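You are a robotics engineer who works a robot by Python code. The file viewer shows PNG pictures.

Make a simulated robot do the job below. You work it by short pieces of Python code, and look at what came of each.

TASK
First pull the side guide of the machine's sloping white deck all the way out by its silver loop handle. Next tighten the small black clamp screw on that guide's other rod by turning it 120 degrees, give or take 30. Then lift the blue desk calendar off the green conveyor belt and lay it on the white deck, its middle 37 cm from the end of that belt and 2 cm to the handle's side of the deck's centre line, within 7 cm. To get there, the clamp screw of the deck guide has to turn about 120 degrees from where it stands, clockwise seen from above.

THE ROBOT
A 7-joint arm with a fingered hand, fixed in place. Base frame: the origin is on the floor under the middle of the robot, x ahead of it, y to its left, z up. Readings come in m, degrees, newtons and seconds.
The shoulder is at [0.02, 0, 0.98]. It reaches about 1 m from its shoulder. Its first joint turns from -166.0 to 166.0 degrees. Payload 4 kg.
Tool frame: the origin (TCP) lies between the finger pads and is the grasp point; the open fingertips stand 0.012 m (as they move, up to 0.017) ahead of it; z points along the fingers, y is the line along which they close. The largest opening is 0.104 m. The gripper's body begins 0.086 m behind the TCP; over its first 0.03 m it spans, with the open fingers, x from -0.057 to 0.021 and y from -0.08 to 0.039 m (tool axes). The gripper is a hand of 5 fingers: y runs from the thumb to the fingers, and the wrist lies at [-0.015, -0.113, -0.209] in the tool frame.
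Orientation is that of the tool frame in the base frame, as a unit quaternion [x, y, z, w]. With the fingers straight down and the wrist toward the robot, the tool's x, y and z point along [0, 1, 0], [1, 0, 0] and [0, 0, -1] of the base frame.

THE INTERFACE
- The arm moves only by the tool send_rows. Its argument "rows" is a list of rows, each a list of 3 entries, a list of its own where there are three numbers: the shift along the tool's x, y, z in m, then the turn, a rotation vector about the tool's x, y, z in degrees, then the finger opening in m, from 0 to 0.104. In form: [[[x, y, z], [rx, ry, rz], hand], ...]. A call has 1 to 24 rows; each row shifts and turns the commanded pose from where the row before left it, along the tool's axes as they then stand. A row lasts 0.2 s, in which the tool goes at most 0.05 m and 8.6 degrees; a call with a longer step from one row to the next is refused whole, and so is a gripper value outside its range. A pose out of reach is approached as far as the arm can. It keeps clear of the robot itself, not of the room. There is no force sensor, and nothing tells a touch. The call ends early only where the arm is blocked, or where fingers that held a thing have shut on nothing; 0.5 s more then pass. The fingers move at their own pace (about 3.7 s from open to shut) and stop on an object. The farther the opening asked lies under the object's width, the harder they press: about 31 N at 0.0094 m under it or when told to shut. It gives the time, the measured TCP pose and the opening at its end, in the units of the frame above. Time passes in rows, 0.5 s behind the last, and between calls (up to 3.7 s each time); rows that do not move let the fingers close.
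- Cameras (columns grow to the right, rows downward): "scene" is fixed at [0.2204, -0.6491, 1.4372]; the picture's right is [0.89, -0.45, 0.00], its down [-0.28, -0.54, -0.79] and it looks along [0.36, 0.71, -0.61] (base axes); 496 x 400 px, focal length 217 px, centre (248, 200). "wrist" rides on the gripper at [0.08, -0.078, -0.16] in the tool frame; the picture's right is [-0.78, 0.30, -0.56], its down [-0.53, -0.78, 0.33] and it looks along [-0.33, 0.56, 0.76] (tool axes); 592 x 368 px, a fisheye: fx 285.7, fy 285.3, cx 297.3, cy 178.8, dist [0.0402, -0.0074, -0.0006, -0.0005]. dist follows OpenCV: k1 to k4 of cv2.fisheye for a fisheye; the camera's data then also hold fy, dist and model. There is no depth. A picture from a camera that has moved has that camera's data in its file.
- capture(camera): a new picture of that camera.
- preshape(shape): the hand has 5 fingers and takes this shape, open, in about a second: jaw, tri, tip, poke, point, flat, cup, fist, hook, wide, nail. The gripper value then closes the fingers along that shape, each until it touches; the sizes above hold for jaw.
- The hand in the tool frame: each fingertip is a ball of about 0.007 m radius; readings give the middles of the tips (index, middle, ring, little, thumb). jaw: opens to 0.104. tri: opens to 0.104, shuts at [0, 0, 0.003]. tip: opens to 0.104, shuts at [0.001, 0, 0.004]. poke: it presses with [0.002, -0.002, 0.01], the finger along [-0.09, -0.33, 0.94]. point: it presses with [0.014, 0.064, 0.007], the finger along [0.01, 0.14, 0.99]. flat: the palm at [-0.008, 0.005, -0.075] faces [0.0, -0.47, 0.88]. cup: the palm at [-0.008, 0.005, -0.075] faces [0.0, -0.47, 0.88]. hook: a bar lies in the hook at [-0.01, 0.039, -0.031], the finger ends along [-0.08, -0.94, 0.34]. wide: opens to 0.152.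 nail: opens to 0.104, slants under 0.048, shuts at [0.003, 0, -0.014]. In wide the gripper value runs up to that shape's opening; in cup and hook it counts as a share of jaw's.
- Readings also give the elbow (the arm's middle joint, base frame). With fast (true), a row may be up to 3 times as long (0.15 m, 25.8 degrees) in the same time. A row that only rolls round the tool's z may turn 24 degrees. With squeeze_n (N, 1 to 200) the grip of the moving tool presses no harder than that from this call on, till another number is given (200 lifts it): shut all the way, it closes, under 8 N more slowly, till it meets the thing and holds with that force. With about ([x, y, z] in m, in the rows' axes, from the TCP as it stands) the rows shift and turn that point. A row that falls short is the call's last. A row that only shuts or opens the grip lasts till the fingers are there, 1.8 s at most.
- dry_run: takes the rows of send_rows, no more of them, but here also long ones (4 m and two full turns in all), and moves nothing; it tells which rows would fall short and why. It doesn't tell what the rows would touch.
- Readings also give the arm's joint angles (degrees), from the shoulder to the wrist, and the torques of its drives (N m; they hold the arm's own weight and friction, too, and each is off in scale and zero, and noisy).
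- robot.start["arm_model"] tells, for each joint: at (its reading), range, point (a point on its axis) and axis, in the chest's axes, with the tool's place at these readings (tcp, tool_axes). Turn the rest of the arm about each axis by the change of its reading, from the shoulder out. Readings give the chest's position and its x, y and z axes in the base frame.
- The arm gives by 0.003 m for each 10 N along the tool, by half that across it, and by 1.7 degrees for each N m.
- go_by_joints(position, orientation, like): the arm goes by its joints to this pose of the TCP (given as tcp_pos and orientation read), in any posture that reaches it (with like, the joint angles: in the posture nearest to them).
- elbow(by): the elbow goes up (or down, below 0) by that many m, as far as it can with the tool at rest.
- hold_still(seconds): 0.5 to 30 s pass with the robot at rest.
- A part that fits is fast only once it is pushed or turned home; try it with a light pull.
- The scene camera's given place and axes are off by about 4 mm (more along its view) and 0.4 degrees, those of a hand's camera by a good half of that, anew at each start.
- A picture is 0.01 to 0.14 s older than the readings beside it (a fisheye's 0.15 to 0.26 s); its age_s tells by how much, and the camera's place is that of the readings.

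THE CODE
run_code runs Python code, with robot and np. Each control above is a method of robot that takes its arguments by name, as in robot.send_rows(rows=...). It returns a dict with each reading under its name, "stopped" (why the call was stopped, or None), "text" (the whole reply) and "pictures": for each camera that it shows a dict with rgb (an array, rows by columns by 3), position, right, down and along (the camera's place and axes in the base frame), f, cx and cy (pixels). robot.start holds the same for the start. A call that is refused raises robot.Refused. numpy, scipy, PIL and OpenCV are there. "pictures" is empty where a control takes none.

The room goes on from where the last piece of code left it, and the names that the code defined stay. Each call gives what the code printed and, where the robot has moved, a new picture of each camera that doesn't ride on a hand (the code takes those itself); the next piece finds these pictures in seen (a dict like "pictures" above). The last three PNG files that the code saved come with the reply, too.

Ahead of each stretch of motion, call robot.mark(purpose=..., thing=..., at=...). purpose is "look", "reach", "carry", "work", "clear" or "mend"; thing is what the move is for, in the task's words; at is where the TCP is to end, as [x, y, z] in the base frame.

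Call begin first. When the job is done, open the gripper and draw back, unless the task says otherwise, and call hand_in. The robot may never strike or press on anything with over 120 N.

Request:
begin()

```text
The code runs in /workdir/runs/start0.
t: 0.0
tcp_pos: [0.27, 0.3672, 1.2116]
orientation: [0.706, 0.708, 0.0, 0.001]
finger_gap: 0.1038
shape: jaw
fingertips: [[0.0067, 0.0579, 0.0034], [-0.0114, 0.0585, 0.004], [-0.0281, 0.0593, 0.0003], [-0.0432, 0.0575, -0.0186], [0.0004, -0.0588, 0.0014]]
joint angles: [50.5, -44.7, 61.7, 80.4, 28.7, 82.5, 22.8]
joint torques: [0.18, 11.92, -5.9, -6.95, -0.28, -0.7, -0.04]
elbow: [-0.1504, 0.2049, 1.252]
chest position: [-0.0001, -0.0004, 0.9796]
chest axes: [[1.0, 0.0, 0.0], [0.0, 1.0, 0.0], [0.0, 0.0, 1.0]]
at 0 s; pictures: scene
```

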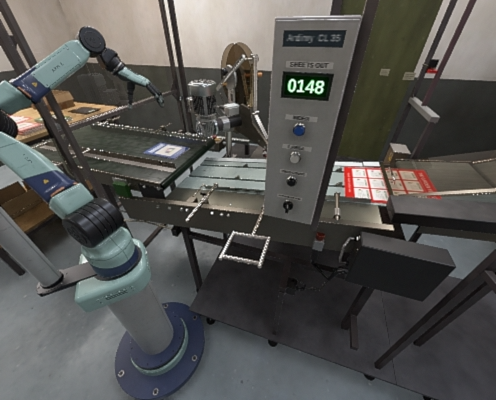

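```python
from PIL import Image
import cv2, json
print(robot.start.keys())
print(robot.start['arm_model'])
s=robot.capture(camera='scene')
w=robot.capture(camera='wrist')
print(s['text']); print(w['text'])
S0=s['pictures']['scene']; W0=w['pictures']['wrist']
print({k:v for k,v in S0.items() if k!='rgb'})
print({k:v for k,v in W0.items() if k!='rgb'})
Image.fromarray(S0['rgb']).resize((1488,1200),Image.LANCZOS).save('s0.png')
Image.fromarray(W0['rgb']).resize((1184,736),Image.LANCZOS).save('w0.png')
Image.fromarray(S0['rgb'][120:290,100:320]).resize((1320,1020),Image.BICUBIC).save('s0c.png')
```

```text
dict_keys(['stopped', 'text', 't', 'tcp_pos', 'orientation', 'finger_gap', 'shape', 'fingertips', 'joint angles', 'joint torques', 'elbow', 'chest position', 'chest axes', 'pictures', 'arm_model'])
{'at': [50.53, -44.73, 61.68, 80.42, 28.71, 82.53, 22.8], 'range': [[-164.0, 164.0], [-84.0, 118.0], [-147.0, 147.0], [2.0, 152.0], [-164.0, 164.0], [-115.0, 115.0], [-172.0, 172.0]], 'point': [[0.02, 0.0, -0.19], [0.02, 0.0, 0.0], [-0.031, 0.0619, 0.081], [-0.15, 0.2065, 0.2699], [-0.0519, 0.2534, 0.3244], [0.1567, 0.353, 0.44], [0.1989, 0.3531, 0.3841]], 'axis': [[0.0, 0.0, -1.0], [0.772, 0.6356, 0.0], [-0.4473, 0.5433, 0.7104], [-0.0312, 0.7843, -0.6196], [0.8069, 0.3856, 0.4474], [-0.3107, 0.9214, -0.2336], [0.6029, 0.001, -0.7978]], 'slides': [False, False, False, False, False, False, False], 'tcp': [0.2704, 0.3682, 0.2309], 'tool_axes': [[-0.0017, 1.0, 0.0], [1.0, 0.0017, 0.0014], [0.0014, 0.0, -1.0]]}
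taken
taken
{'position': array([ 0.2204, -0.6491,  1.4372]), 'right': array([ 0.8925, -0.4511,  0.    ]), 'down': array([-0.2752, -0.5445, -0.7923]), 'along': array([ 0.3574,  0.7071, -0.6101]), 'f': 217.0, 'cx': 248.0, 'cy': 200.0, 'age_s': 0.042}
{'position': array([0.191 , 0.4475, 1.3707]), 'right': array([ 0.2972, -0.7758,  0.5566]), 'down': array([-0.7757, -0.5361, -0.3328]), 'along': array([ 0.5566, -0.3329, -0.7611]), 'f': 285.7, 'cx': 297.3, 'cy': 178.8, 'fy': 285.3, 'dist': array([ 0.0402, -0.0074, -0.0006, -0.0005]), 'model': 'fisheye', 'age_s': 0.22}
at 0 s; pictures: s0.png, w0.png, s0c.png
```

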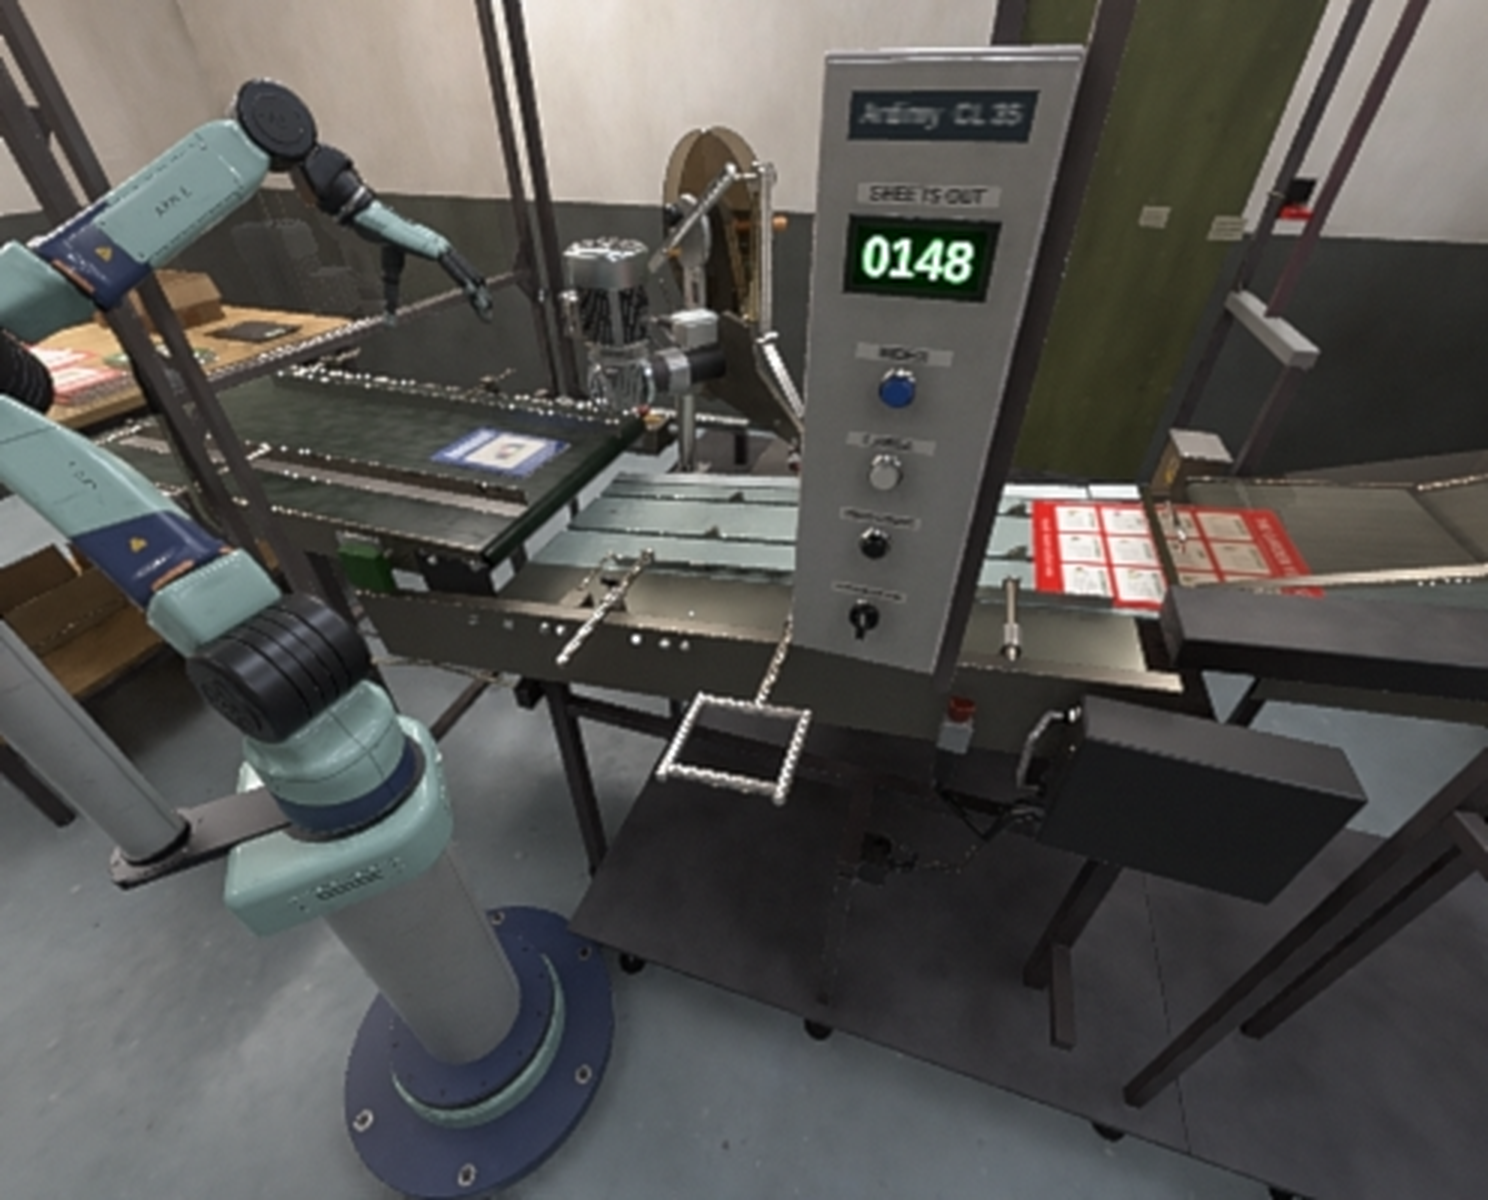

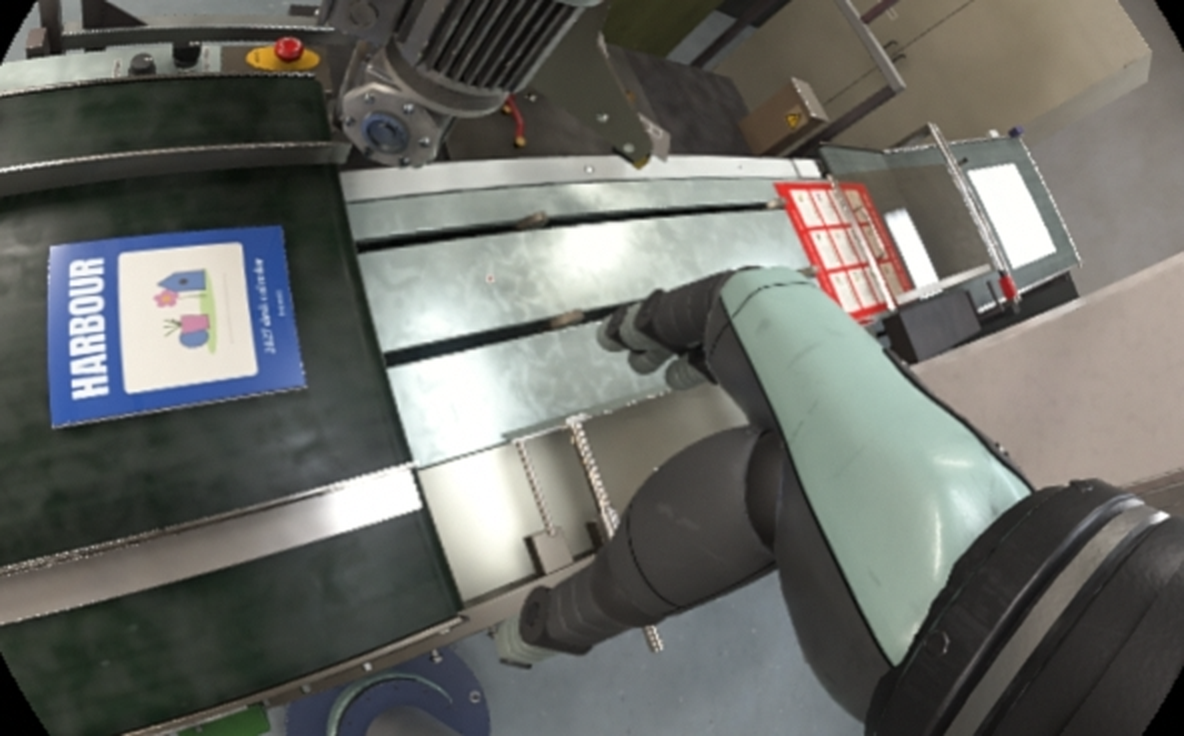

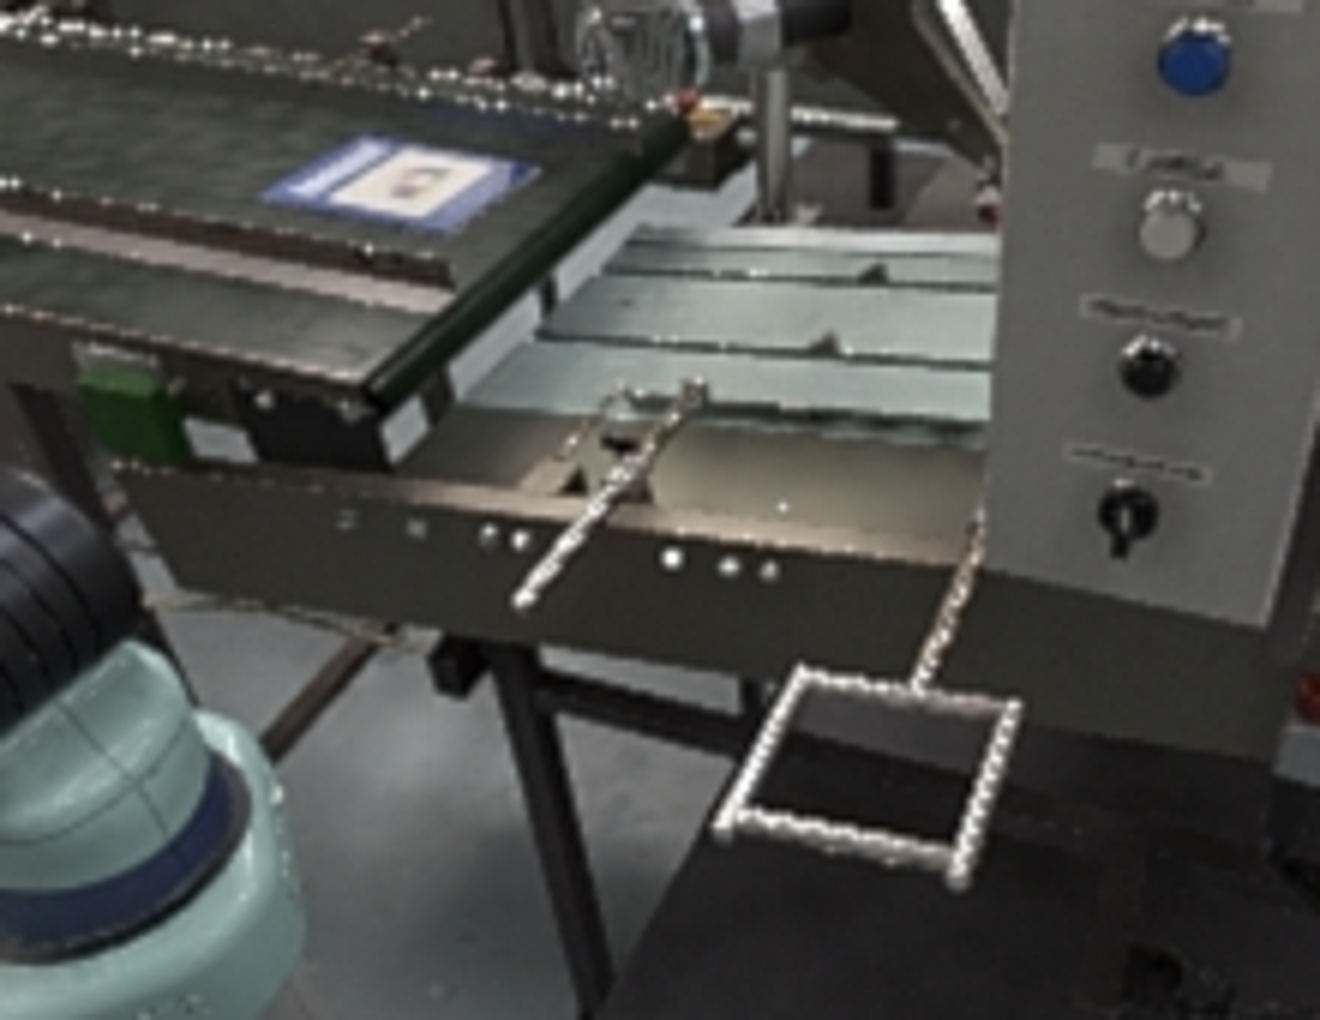

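```python
from scipy.spatial.transform import Rotation as Rot
from PIL import ImageDraw
def cap(cam,n=6):
    ps=[robot.capture(camera=cam)['pictures'][cam] for _ in range(n)]
    p=dict(ps[-1]); p['rgb']=np.mean([q['rgb'].astype(float) for q in ps],0).round().astype(np.uint8)
    return p
def ray(p,u,v):
    if p.get('model')=='fisheye':
        K=np.array([[p['f'],0,p['cx']],[0,p['fy'],p['cy']],[0,0,1]])
        xd=(u-p['cx'])/p['f']; yd=(v-p['cy'])/p['fy']; td=np.hypot(xd,yd); t=td
        k=p['dist']
        for _ in range(20):
            t=td/(1+k[0]*t**2+k[1]*t**4+k[2]*t**6+k[3]*t**8)
        d=np.array([np.sin(t)*xd/max(td,1e-9),np.sin(t)*yd/max(td,1e-9),np.cos(t)])
    else:
        d=np.array([(u-p['cx'])/p['f'],(v-p['cy'])/p['f'],1.])
    D=d[0]*np.array(p['right'])+d[1]*np.array(p['down'])+d[2]*np.array(p['along'])
    return np.array(p['position'],float),D/np.linalg.norm(D)
def proj(p,X):
    d=np.array(X,float)-p['position']
    x,y,z=d@p['right'],d@p['down'],d@p['along']
    if p.get('model')=='fisheye':
        r=np.hypot(x,y); t=np.arctan2(r,z); k=p['dist']
        td=t*(1+k[0]*t**2+k[1]*t**4+k[2]*t**6+k[3]*t**8)
        return np.array([p['cx']+p['f']*td*x/r,p['cy']+p['fy']*td*y/r])
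    return np.array([p['cx']+p['f']*x/z,p['cy']+p['f']*y/z])
def tri(*obs):
    A=np.zeros((3,3));b=np.zeros(3);rs=[]
    for p,u,v in obs:
        o,d=ray(p,u,v); M=np.eye(3)-np.outer(d,d); A+=M;b+=M@o; rs.append((o,M))
    X=np.linalg.solve(A,b)
    return X.round(4),[round(float(np.linalg.norm(M@(X-o))),4) for o,M in rs]
def onz(p,u,v,z):
    o,d=ray(p,u,v); return o+d*(z-o[2])/d[2]
def crop(p,u0,v0,u1,v1,name,sc=None,pts=(),step=10):
    sc=sc or int(min(1400/(u1-u0),1100/(v1-v0)))
    im=Image.fromarray(p['rgb'][v0:v1,u0:u1]).resize(((u1-u0)*sc,(v1-v0)*sc),Image.BICUBIC)
    dr=ImageDraw.Draw(im)
    for u in range((u0//step+1)*step,u1,step):
        x=(u-u0+.5)*sc; dr.line([x,0,x,8],fill=(255,255,0)); dr.text((x-8,10),str(u),fill=(255,255,0))
    for v in range((v0//step+1)*step,v1,step):
        y=(v-v0+.5)*sc; dr.line([0,y,8,y],fill=(255,255,0)); dr.text((10,y-5),str(v),fill=(255,255,0))
    for X in pts:
        u,v=proj(p,X) if len(X)==3 else X
        x=(u-u0+.5)*sc;y=(v-v0+.5)*sc
        dr.ellipse([x-3,y-3,x+3,y+3],outline=(255,0,255))
    im.save(name); print(name,'origin',u0,v0,'scale',sc)
S0=cap('scene',10); W0=cap('wrist',10)
crop(S0,130,130,230,230,'a.png')
crop(W0,200,180,380,340,'b.png')
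crop(W0,10,60,310,260,'c.png')
```

```text
a.png origin 130 130 scale 11
b.png origin 200 180 scale 6
c.png origin 10 60 scale 4
at 0 s; pictures: a.png, b.png, c.png
```

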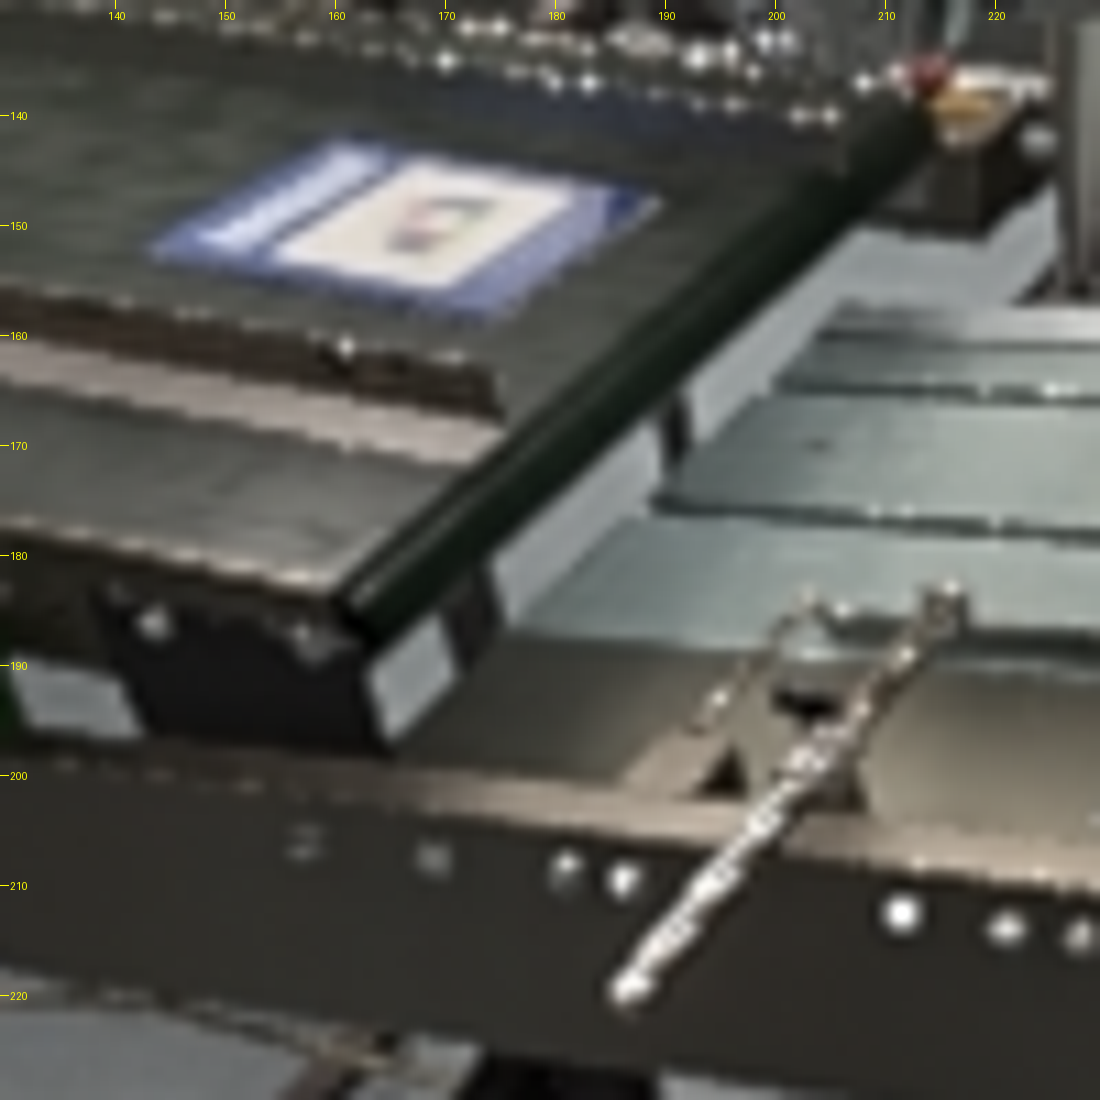

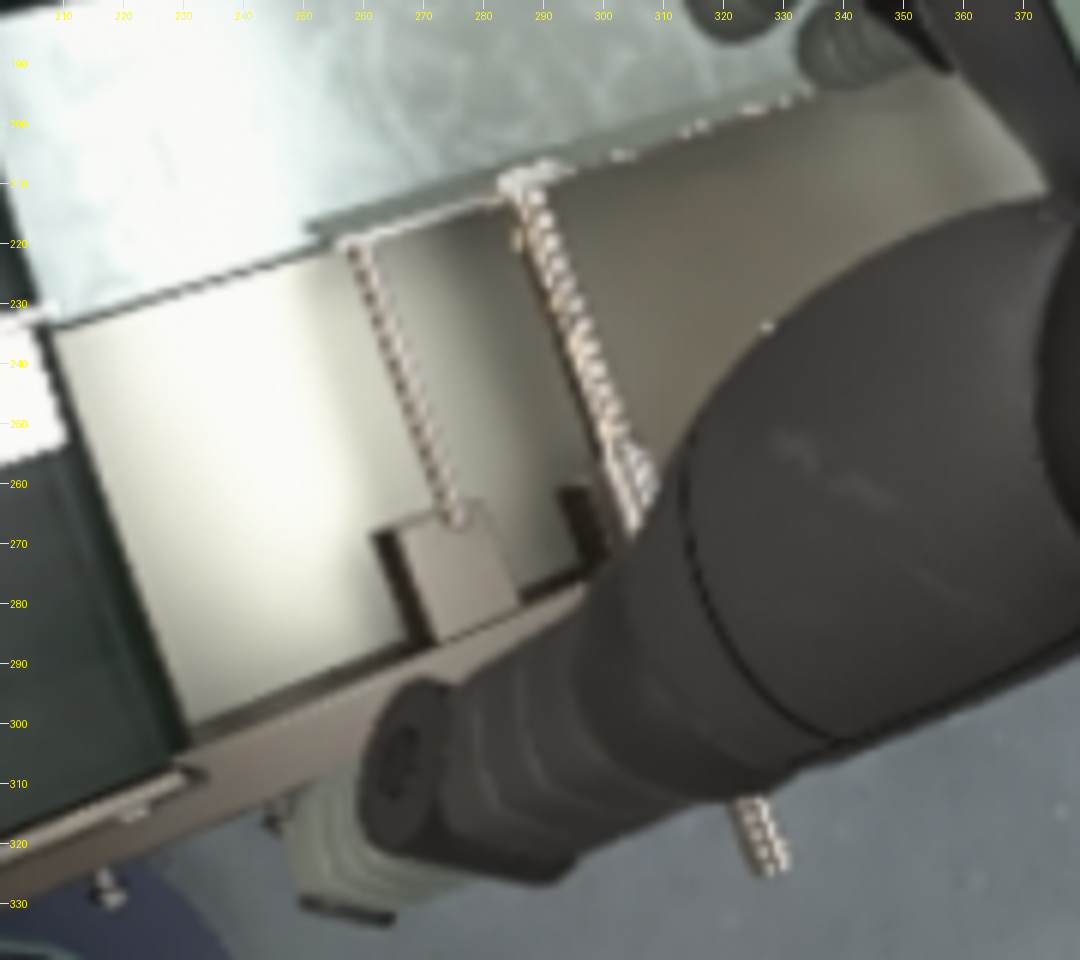

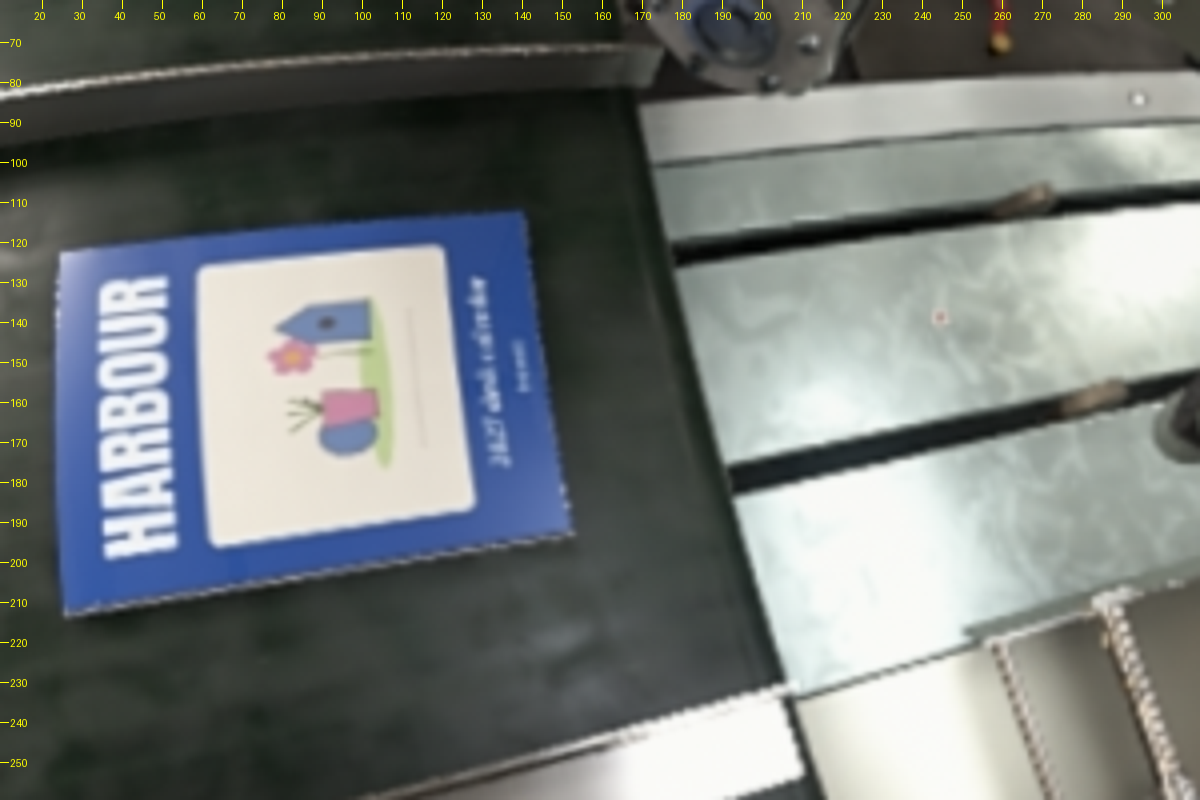

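```python
m={'cal_far_up':((160.5,142),(25,122.5)),'cal_far_dn':((189.5,147),(140.5,112.3)),'cal_near_dn':((174.5,158.5),(152.5,193)),'cal_near_up':((142.3,152.3),(26,213)),
'w1':((166.5,144.2),(59,126)),'w2':((183,146.5),(120.5,120.3)),'w3':((169.5,156),(128.5,187)),'w4':((153.5,152.7),(62,196.5)),
'rod_out':((186.5,219.3),(328,324)),'rod_in':((215.3,184.3),(286.5,209.5)),'thinrod_in':((203,184),(258,220)),'thin_out':((193,196),(275.5,266)),
'beltcorner':((161,184),(230,305)),'estop':((214,136),(144.5,24)),'lug_far':((246,165),(269,109)),'lug_near':((237.5,177),(286,158)),'beltguide_end':((174,162),(208,231))}
for k,(a,b) in m.items(): print(k,tri((S0,*a),(W0,*b)))
crop(S0,205,195,285,275,'a.png')
crop(S0,300,140,420,240,'b.png')
crop(W0,330,50,540,200,'c.png')
```

```text
cal_far_up (array([0.314 , 0.7328, 0.9047]), [0.0014, 0.0014])
cal_far_dn (array([0.4549, 0.5773, 0.9058]), [0.0002, 0.0002])
cal_near_dn (array([0.3446, 0.4754, 0.9018]), [0.0016, 0.0016])
cal_near_up (array([0.2   , 0.6301, 0.9043]), [0.0001, 0.0001])
w1 (array([0.3424, 0.6749, 0.9082]), [0.0009, 0.0009])
w2 (array([0.42  , 0.5956, 0.9076]), [0.0019, 0.0019])
w3 (array([0.3279, 0.5138, 0.9044]), [0.0004, 0.0004])
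w4 (array([0.2549, 0.5953, 0.9046]), [0.0005, 0.0005])
rod_out (array([0.2875, 0.0245, 0.854 ]), [0.0014, 0.0014])
rod_in (array([0.4814, 0.218 , 0.8502]), [0.0029, 0.0029])
thinrod_in (array([0.4311, 0.2654, 0.8377]), [0.0013, 0.0013])
thin_out (array([0.3591, 0.1892, 0.8373]), [0.0014, 0.0014])
beltcorner (array([0.2404, 0.2704, 0.8906]), [0.0003, 0.0003])
estop (array([0.6599, 0.7291, 0.8851]), [0.001, 0.001])
lug_far (array([0.7183, 0.3589, 0.8303]), [0.0021, 0.0021])
lug_near (array([0.6182, 0.2602, 0.8298]), [0.0012, 0.0012])
beltguide_end (array([0.3272, 0.3684, 0.9354]), [0.001, 0.001])
a.png origin 205 195 scale 13
b.png origin 300 140 scale 11
c.png origin 330 50 scale 6
at 0 s; pictures: a.png, b.png, c.png
```

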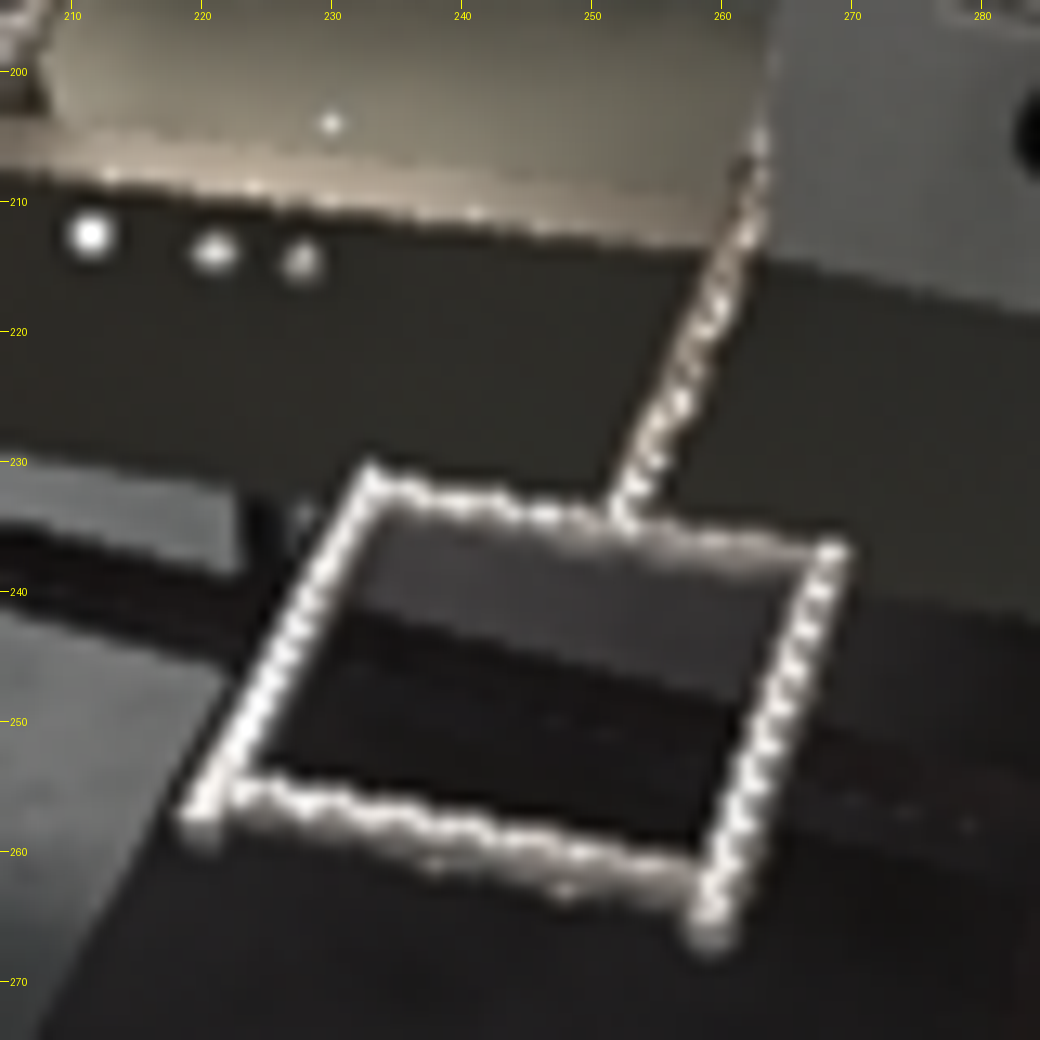

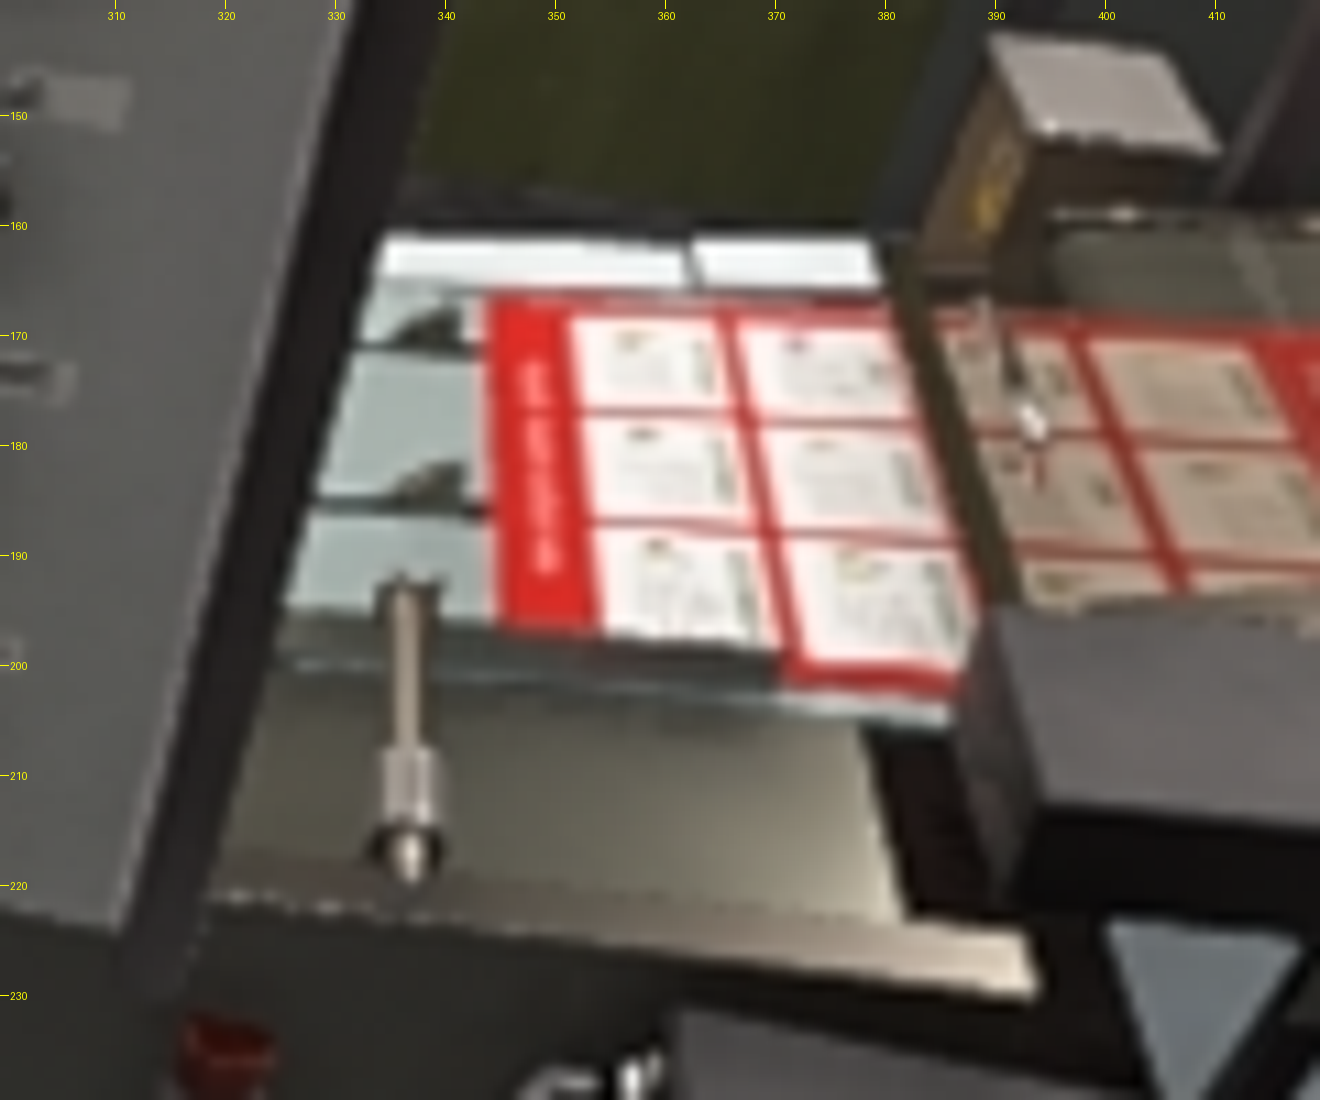

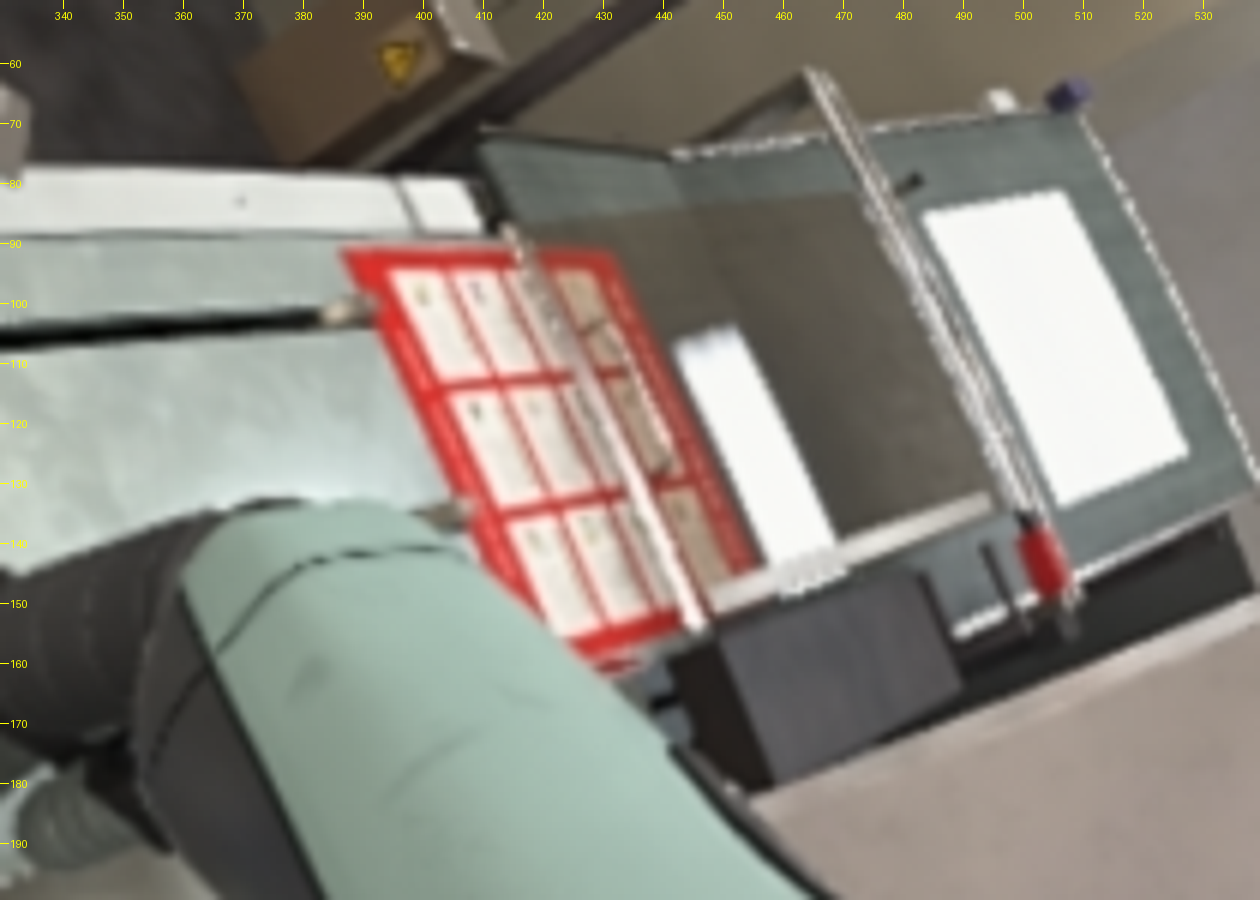

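```python
m={'red_far_up':((343.5,166),(386.5,91)),'lugf2':((340,168.5),(388,100.5)),'lugn2':((340.5,182.5),(405,134.5)),'wh1':((351,168.2),(394.3,94.5)),'deckend':((378,161.5),(406.5,79)),'warn':((389.5,156.5),(396,59.5))}
for k,(a,b) in m.items(): print(k,tri((S0,*a),(W0,*b)))
for z in (0.85,0.87,0.89,0.91,0.93):
    P=[onz(S0,*q,z) for q in [(233.3,232),(268.5,237.5),(259.5,263),(221,255.5),(252.3,234.5),(263,207)]]
    print(z,np.round(P,3).tolist())
crop(S0,240,0,400,250,'a.png')
crop(W0,400,100,592,300,'b.png')
crop(S0,0,0,250,200,'c.png')
```

```text
red_far_up (array([1.119 , 0.0229, 0.8896]), [0.0024, 0.0024])
lugf2 (array([1.0767, 0.0077, 0.8902]), [0.0004, 0.0004])
lugn2 (array([ 0.9755, -0.094 ,  0.8946]), [0.0001, 0.0001])
wh1 (array([ 1.1319, -0.0146,  0.894 ]), [0.0043, 0.0043])
deckend (array([ 1.2714, -0.054 ,  0.9184]), [0.0051, 0.0051])
warn (array([ 1.4311, -0.0136,  0.8887]), [0.0008, 0.0008])
0.85 [[0.427, -0.118, 0.85], [0.53, -0.201, 0.85], [0.447, -0.282, 0.85], [0.348, -0.198, 0.85], [0.485, -0.161, 0.85], [0.599, -0.041, 0.85]]
0.87 [[0.42, -0.136, 0.87], [0.52, -0.216, 0.87], [0.44, -0.295, 0.87], [0.343, -0.214, 0.87], [0.476, -0.178, 0.87], [0.586, -0.062, 0.87]]
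0.89 [[0.413, -0.154, 0.89], [0.509, -0.231, 0.89], [0.432, -0.307, 0.89], [0.339, -0.229, 0.89], [0.467, -0.194, 0.89], [0.574, -0.082, 0.89]]
0.91 [[0.406, -0.172, 0.91], [0.499, -0.247, 0.91], [0.424, -0.32, 0.91], [0.335, -0.244, 0.91], [0.458, -0.211, 0.91], [0.561, -0.103, 0.91]]
0.93 [[0.399, -0.19, 0.93], [0.488, -0.262, 0.93], [0.416, -0.332, 0.93], [0.33, -0.26, 0.93], [0.449, -0.228, 0.93], [0.548, -0.124, 0.93]]
a.png origin 240 0 scale 4
b.png origin 400 100 scale 5
c.png origin 0 0 scale 5
at 0 s; pictures: a.png, b.png, c.png
```

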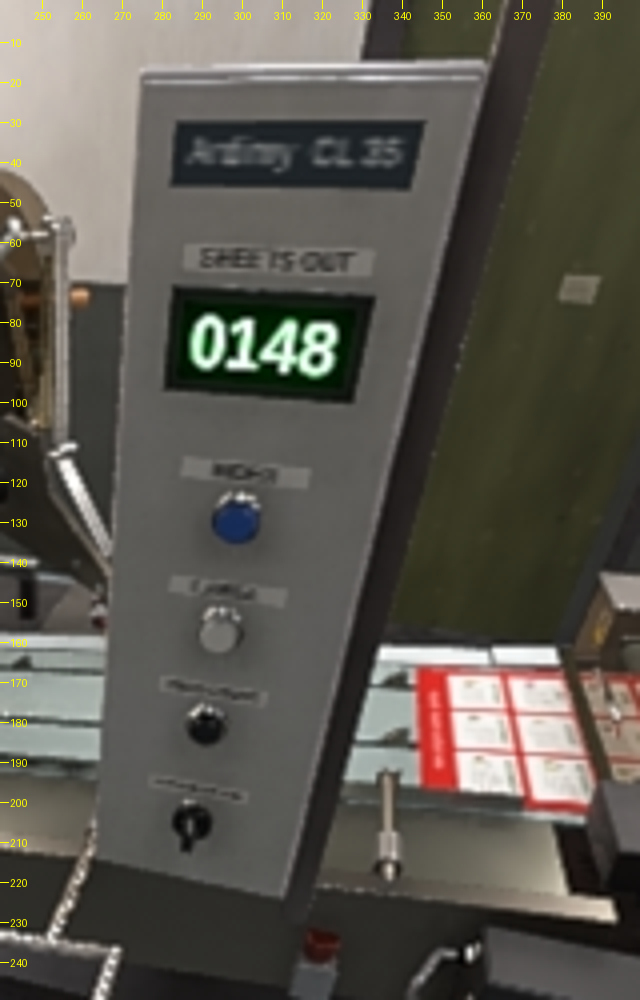

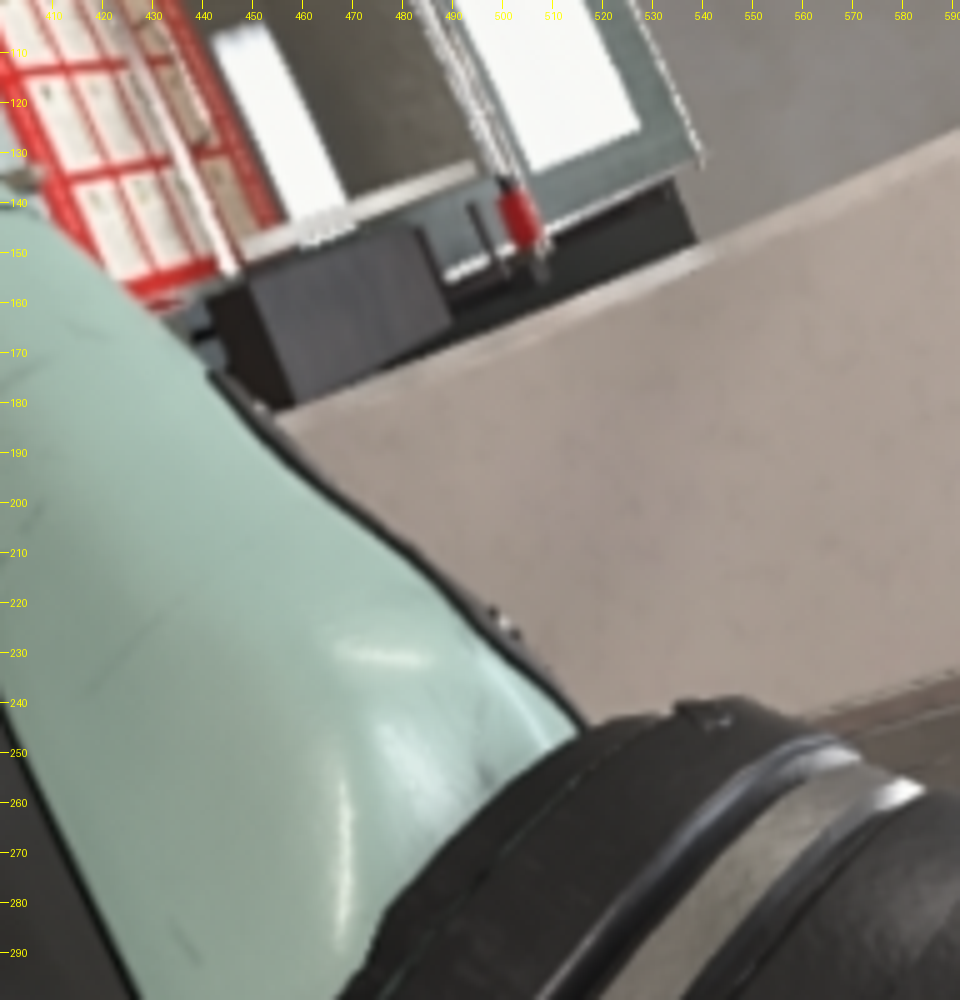

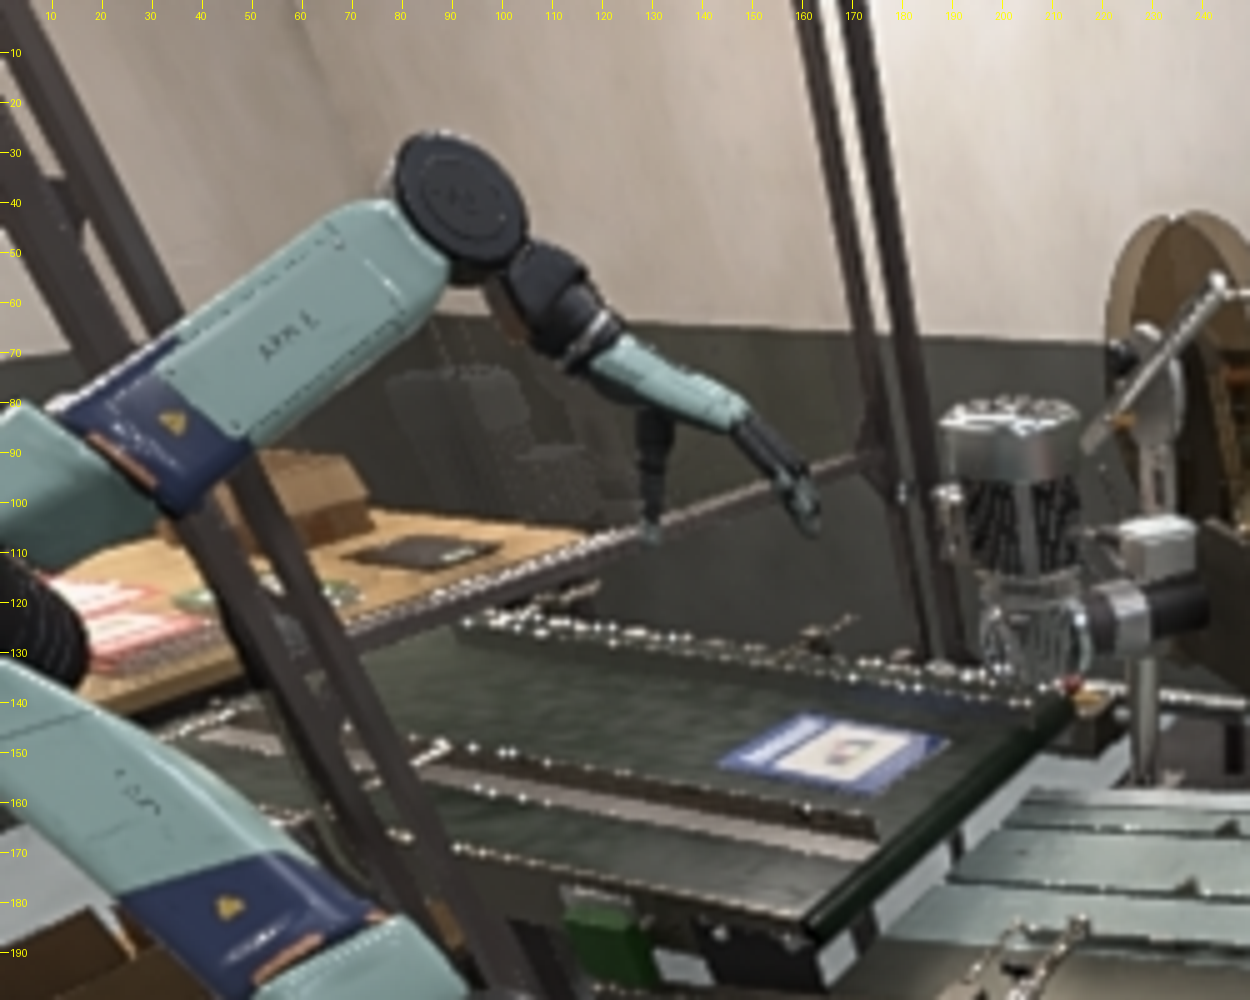

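```python
def az(p,u,v):
    o,d=ray(p,u,v); return round(np.degrees(np.arctan2(d[1],d[0])),1), round(np.degrees(np.arcsin(d[2])),1)
for q in [(275,17),(263.5,214),(361,15),(310.5,224),(378,0),(318,222),(365,0)]: print('S',q,az(S0,*q))
for q in [(455,182),(591,125),(540,150),(565,243),(591,234),(591,240),(591,262)]: print('W',q,az(W0,*q))
def bright(p,g=0.5):
    q=dict(p); q['rgb']=(255*(p['rgb']/255.)**g).astype(np.uint8); return q
crop(bright(S0),170,190,420,400,'a.png')
crop(bright(W0,0.8),0,0,592,368,'b.png',step=20)
```

```text
S (275, 17) (np.float64(57.7), np.float64(2.5))
S (263.5, 214) (np.float64(57.8), np.float64(-41.2))
S (361, 15) (np.float64(41.5), np.float64(2.7))
S (310.5, 224) (np.float64(41.5), np.float64(-41.8))
S (378, 0) (np.float64(39.3), np.float64(4.6))
S (318, 222) (np.float64(39.4), np.float64(-40.8))
S (365, 0) (np.float64(41.5), np.float64(4.7))
W (455, 182) (np.float64(-48.1), np.float64(-21.4))
W (591, 125) (np.float64(-48.3), np.float64(6.4))
W (540, 150) (np.float64(-48.6), np.float64(-4.1))
W (565, 243) (np.float64(-65.3), np.float64(-4.5))
W (591, 234) (np.float64(-65.1), np.float64(0.5))
W (591, 240) (np.float64(-66.1), np.float64(0.3))
W (591, 262) (np.float64(-69.6), np.float64(-0.4))
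a.png origin 170 190 scale 5
b.png origin 0 0 scale 2
at 0 s; pictures: a.png, b.png
```

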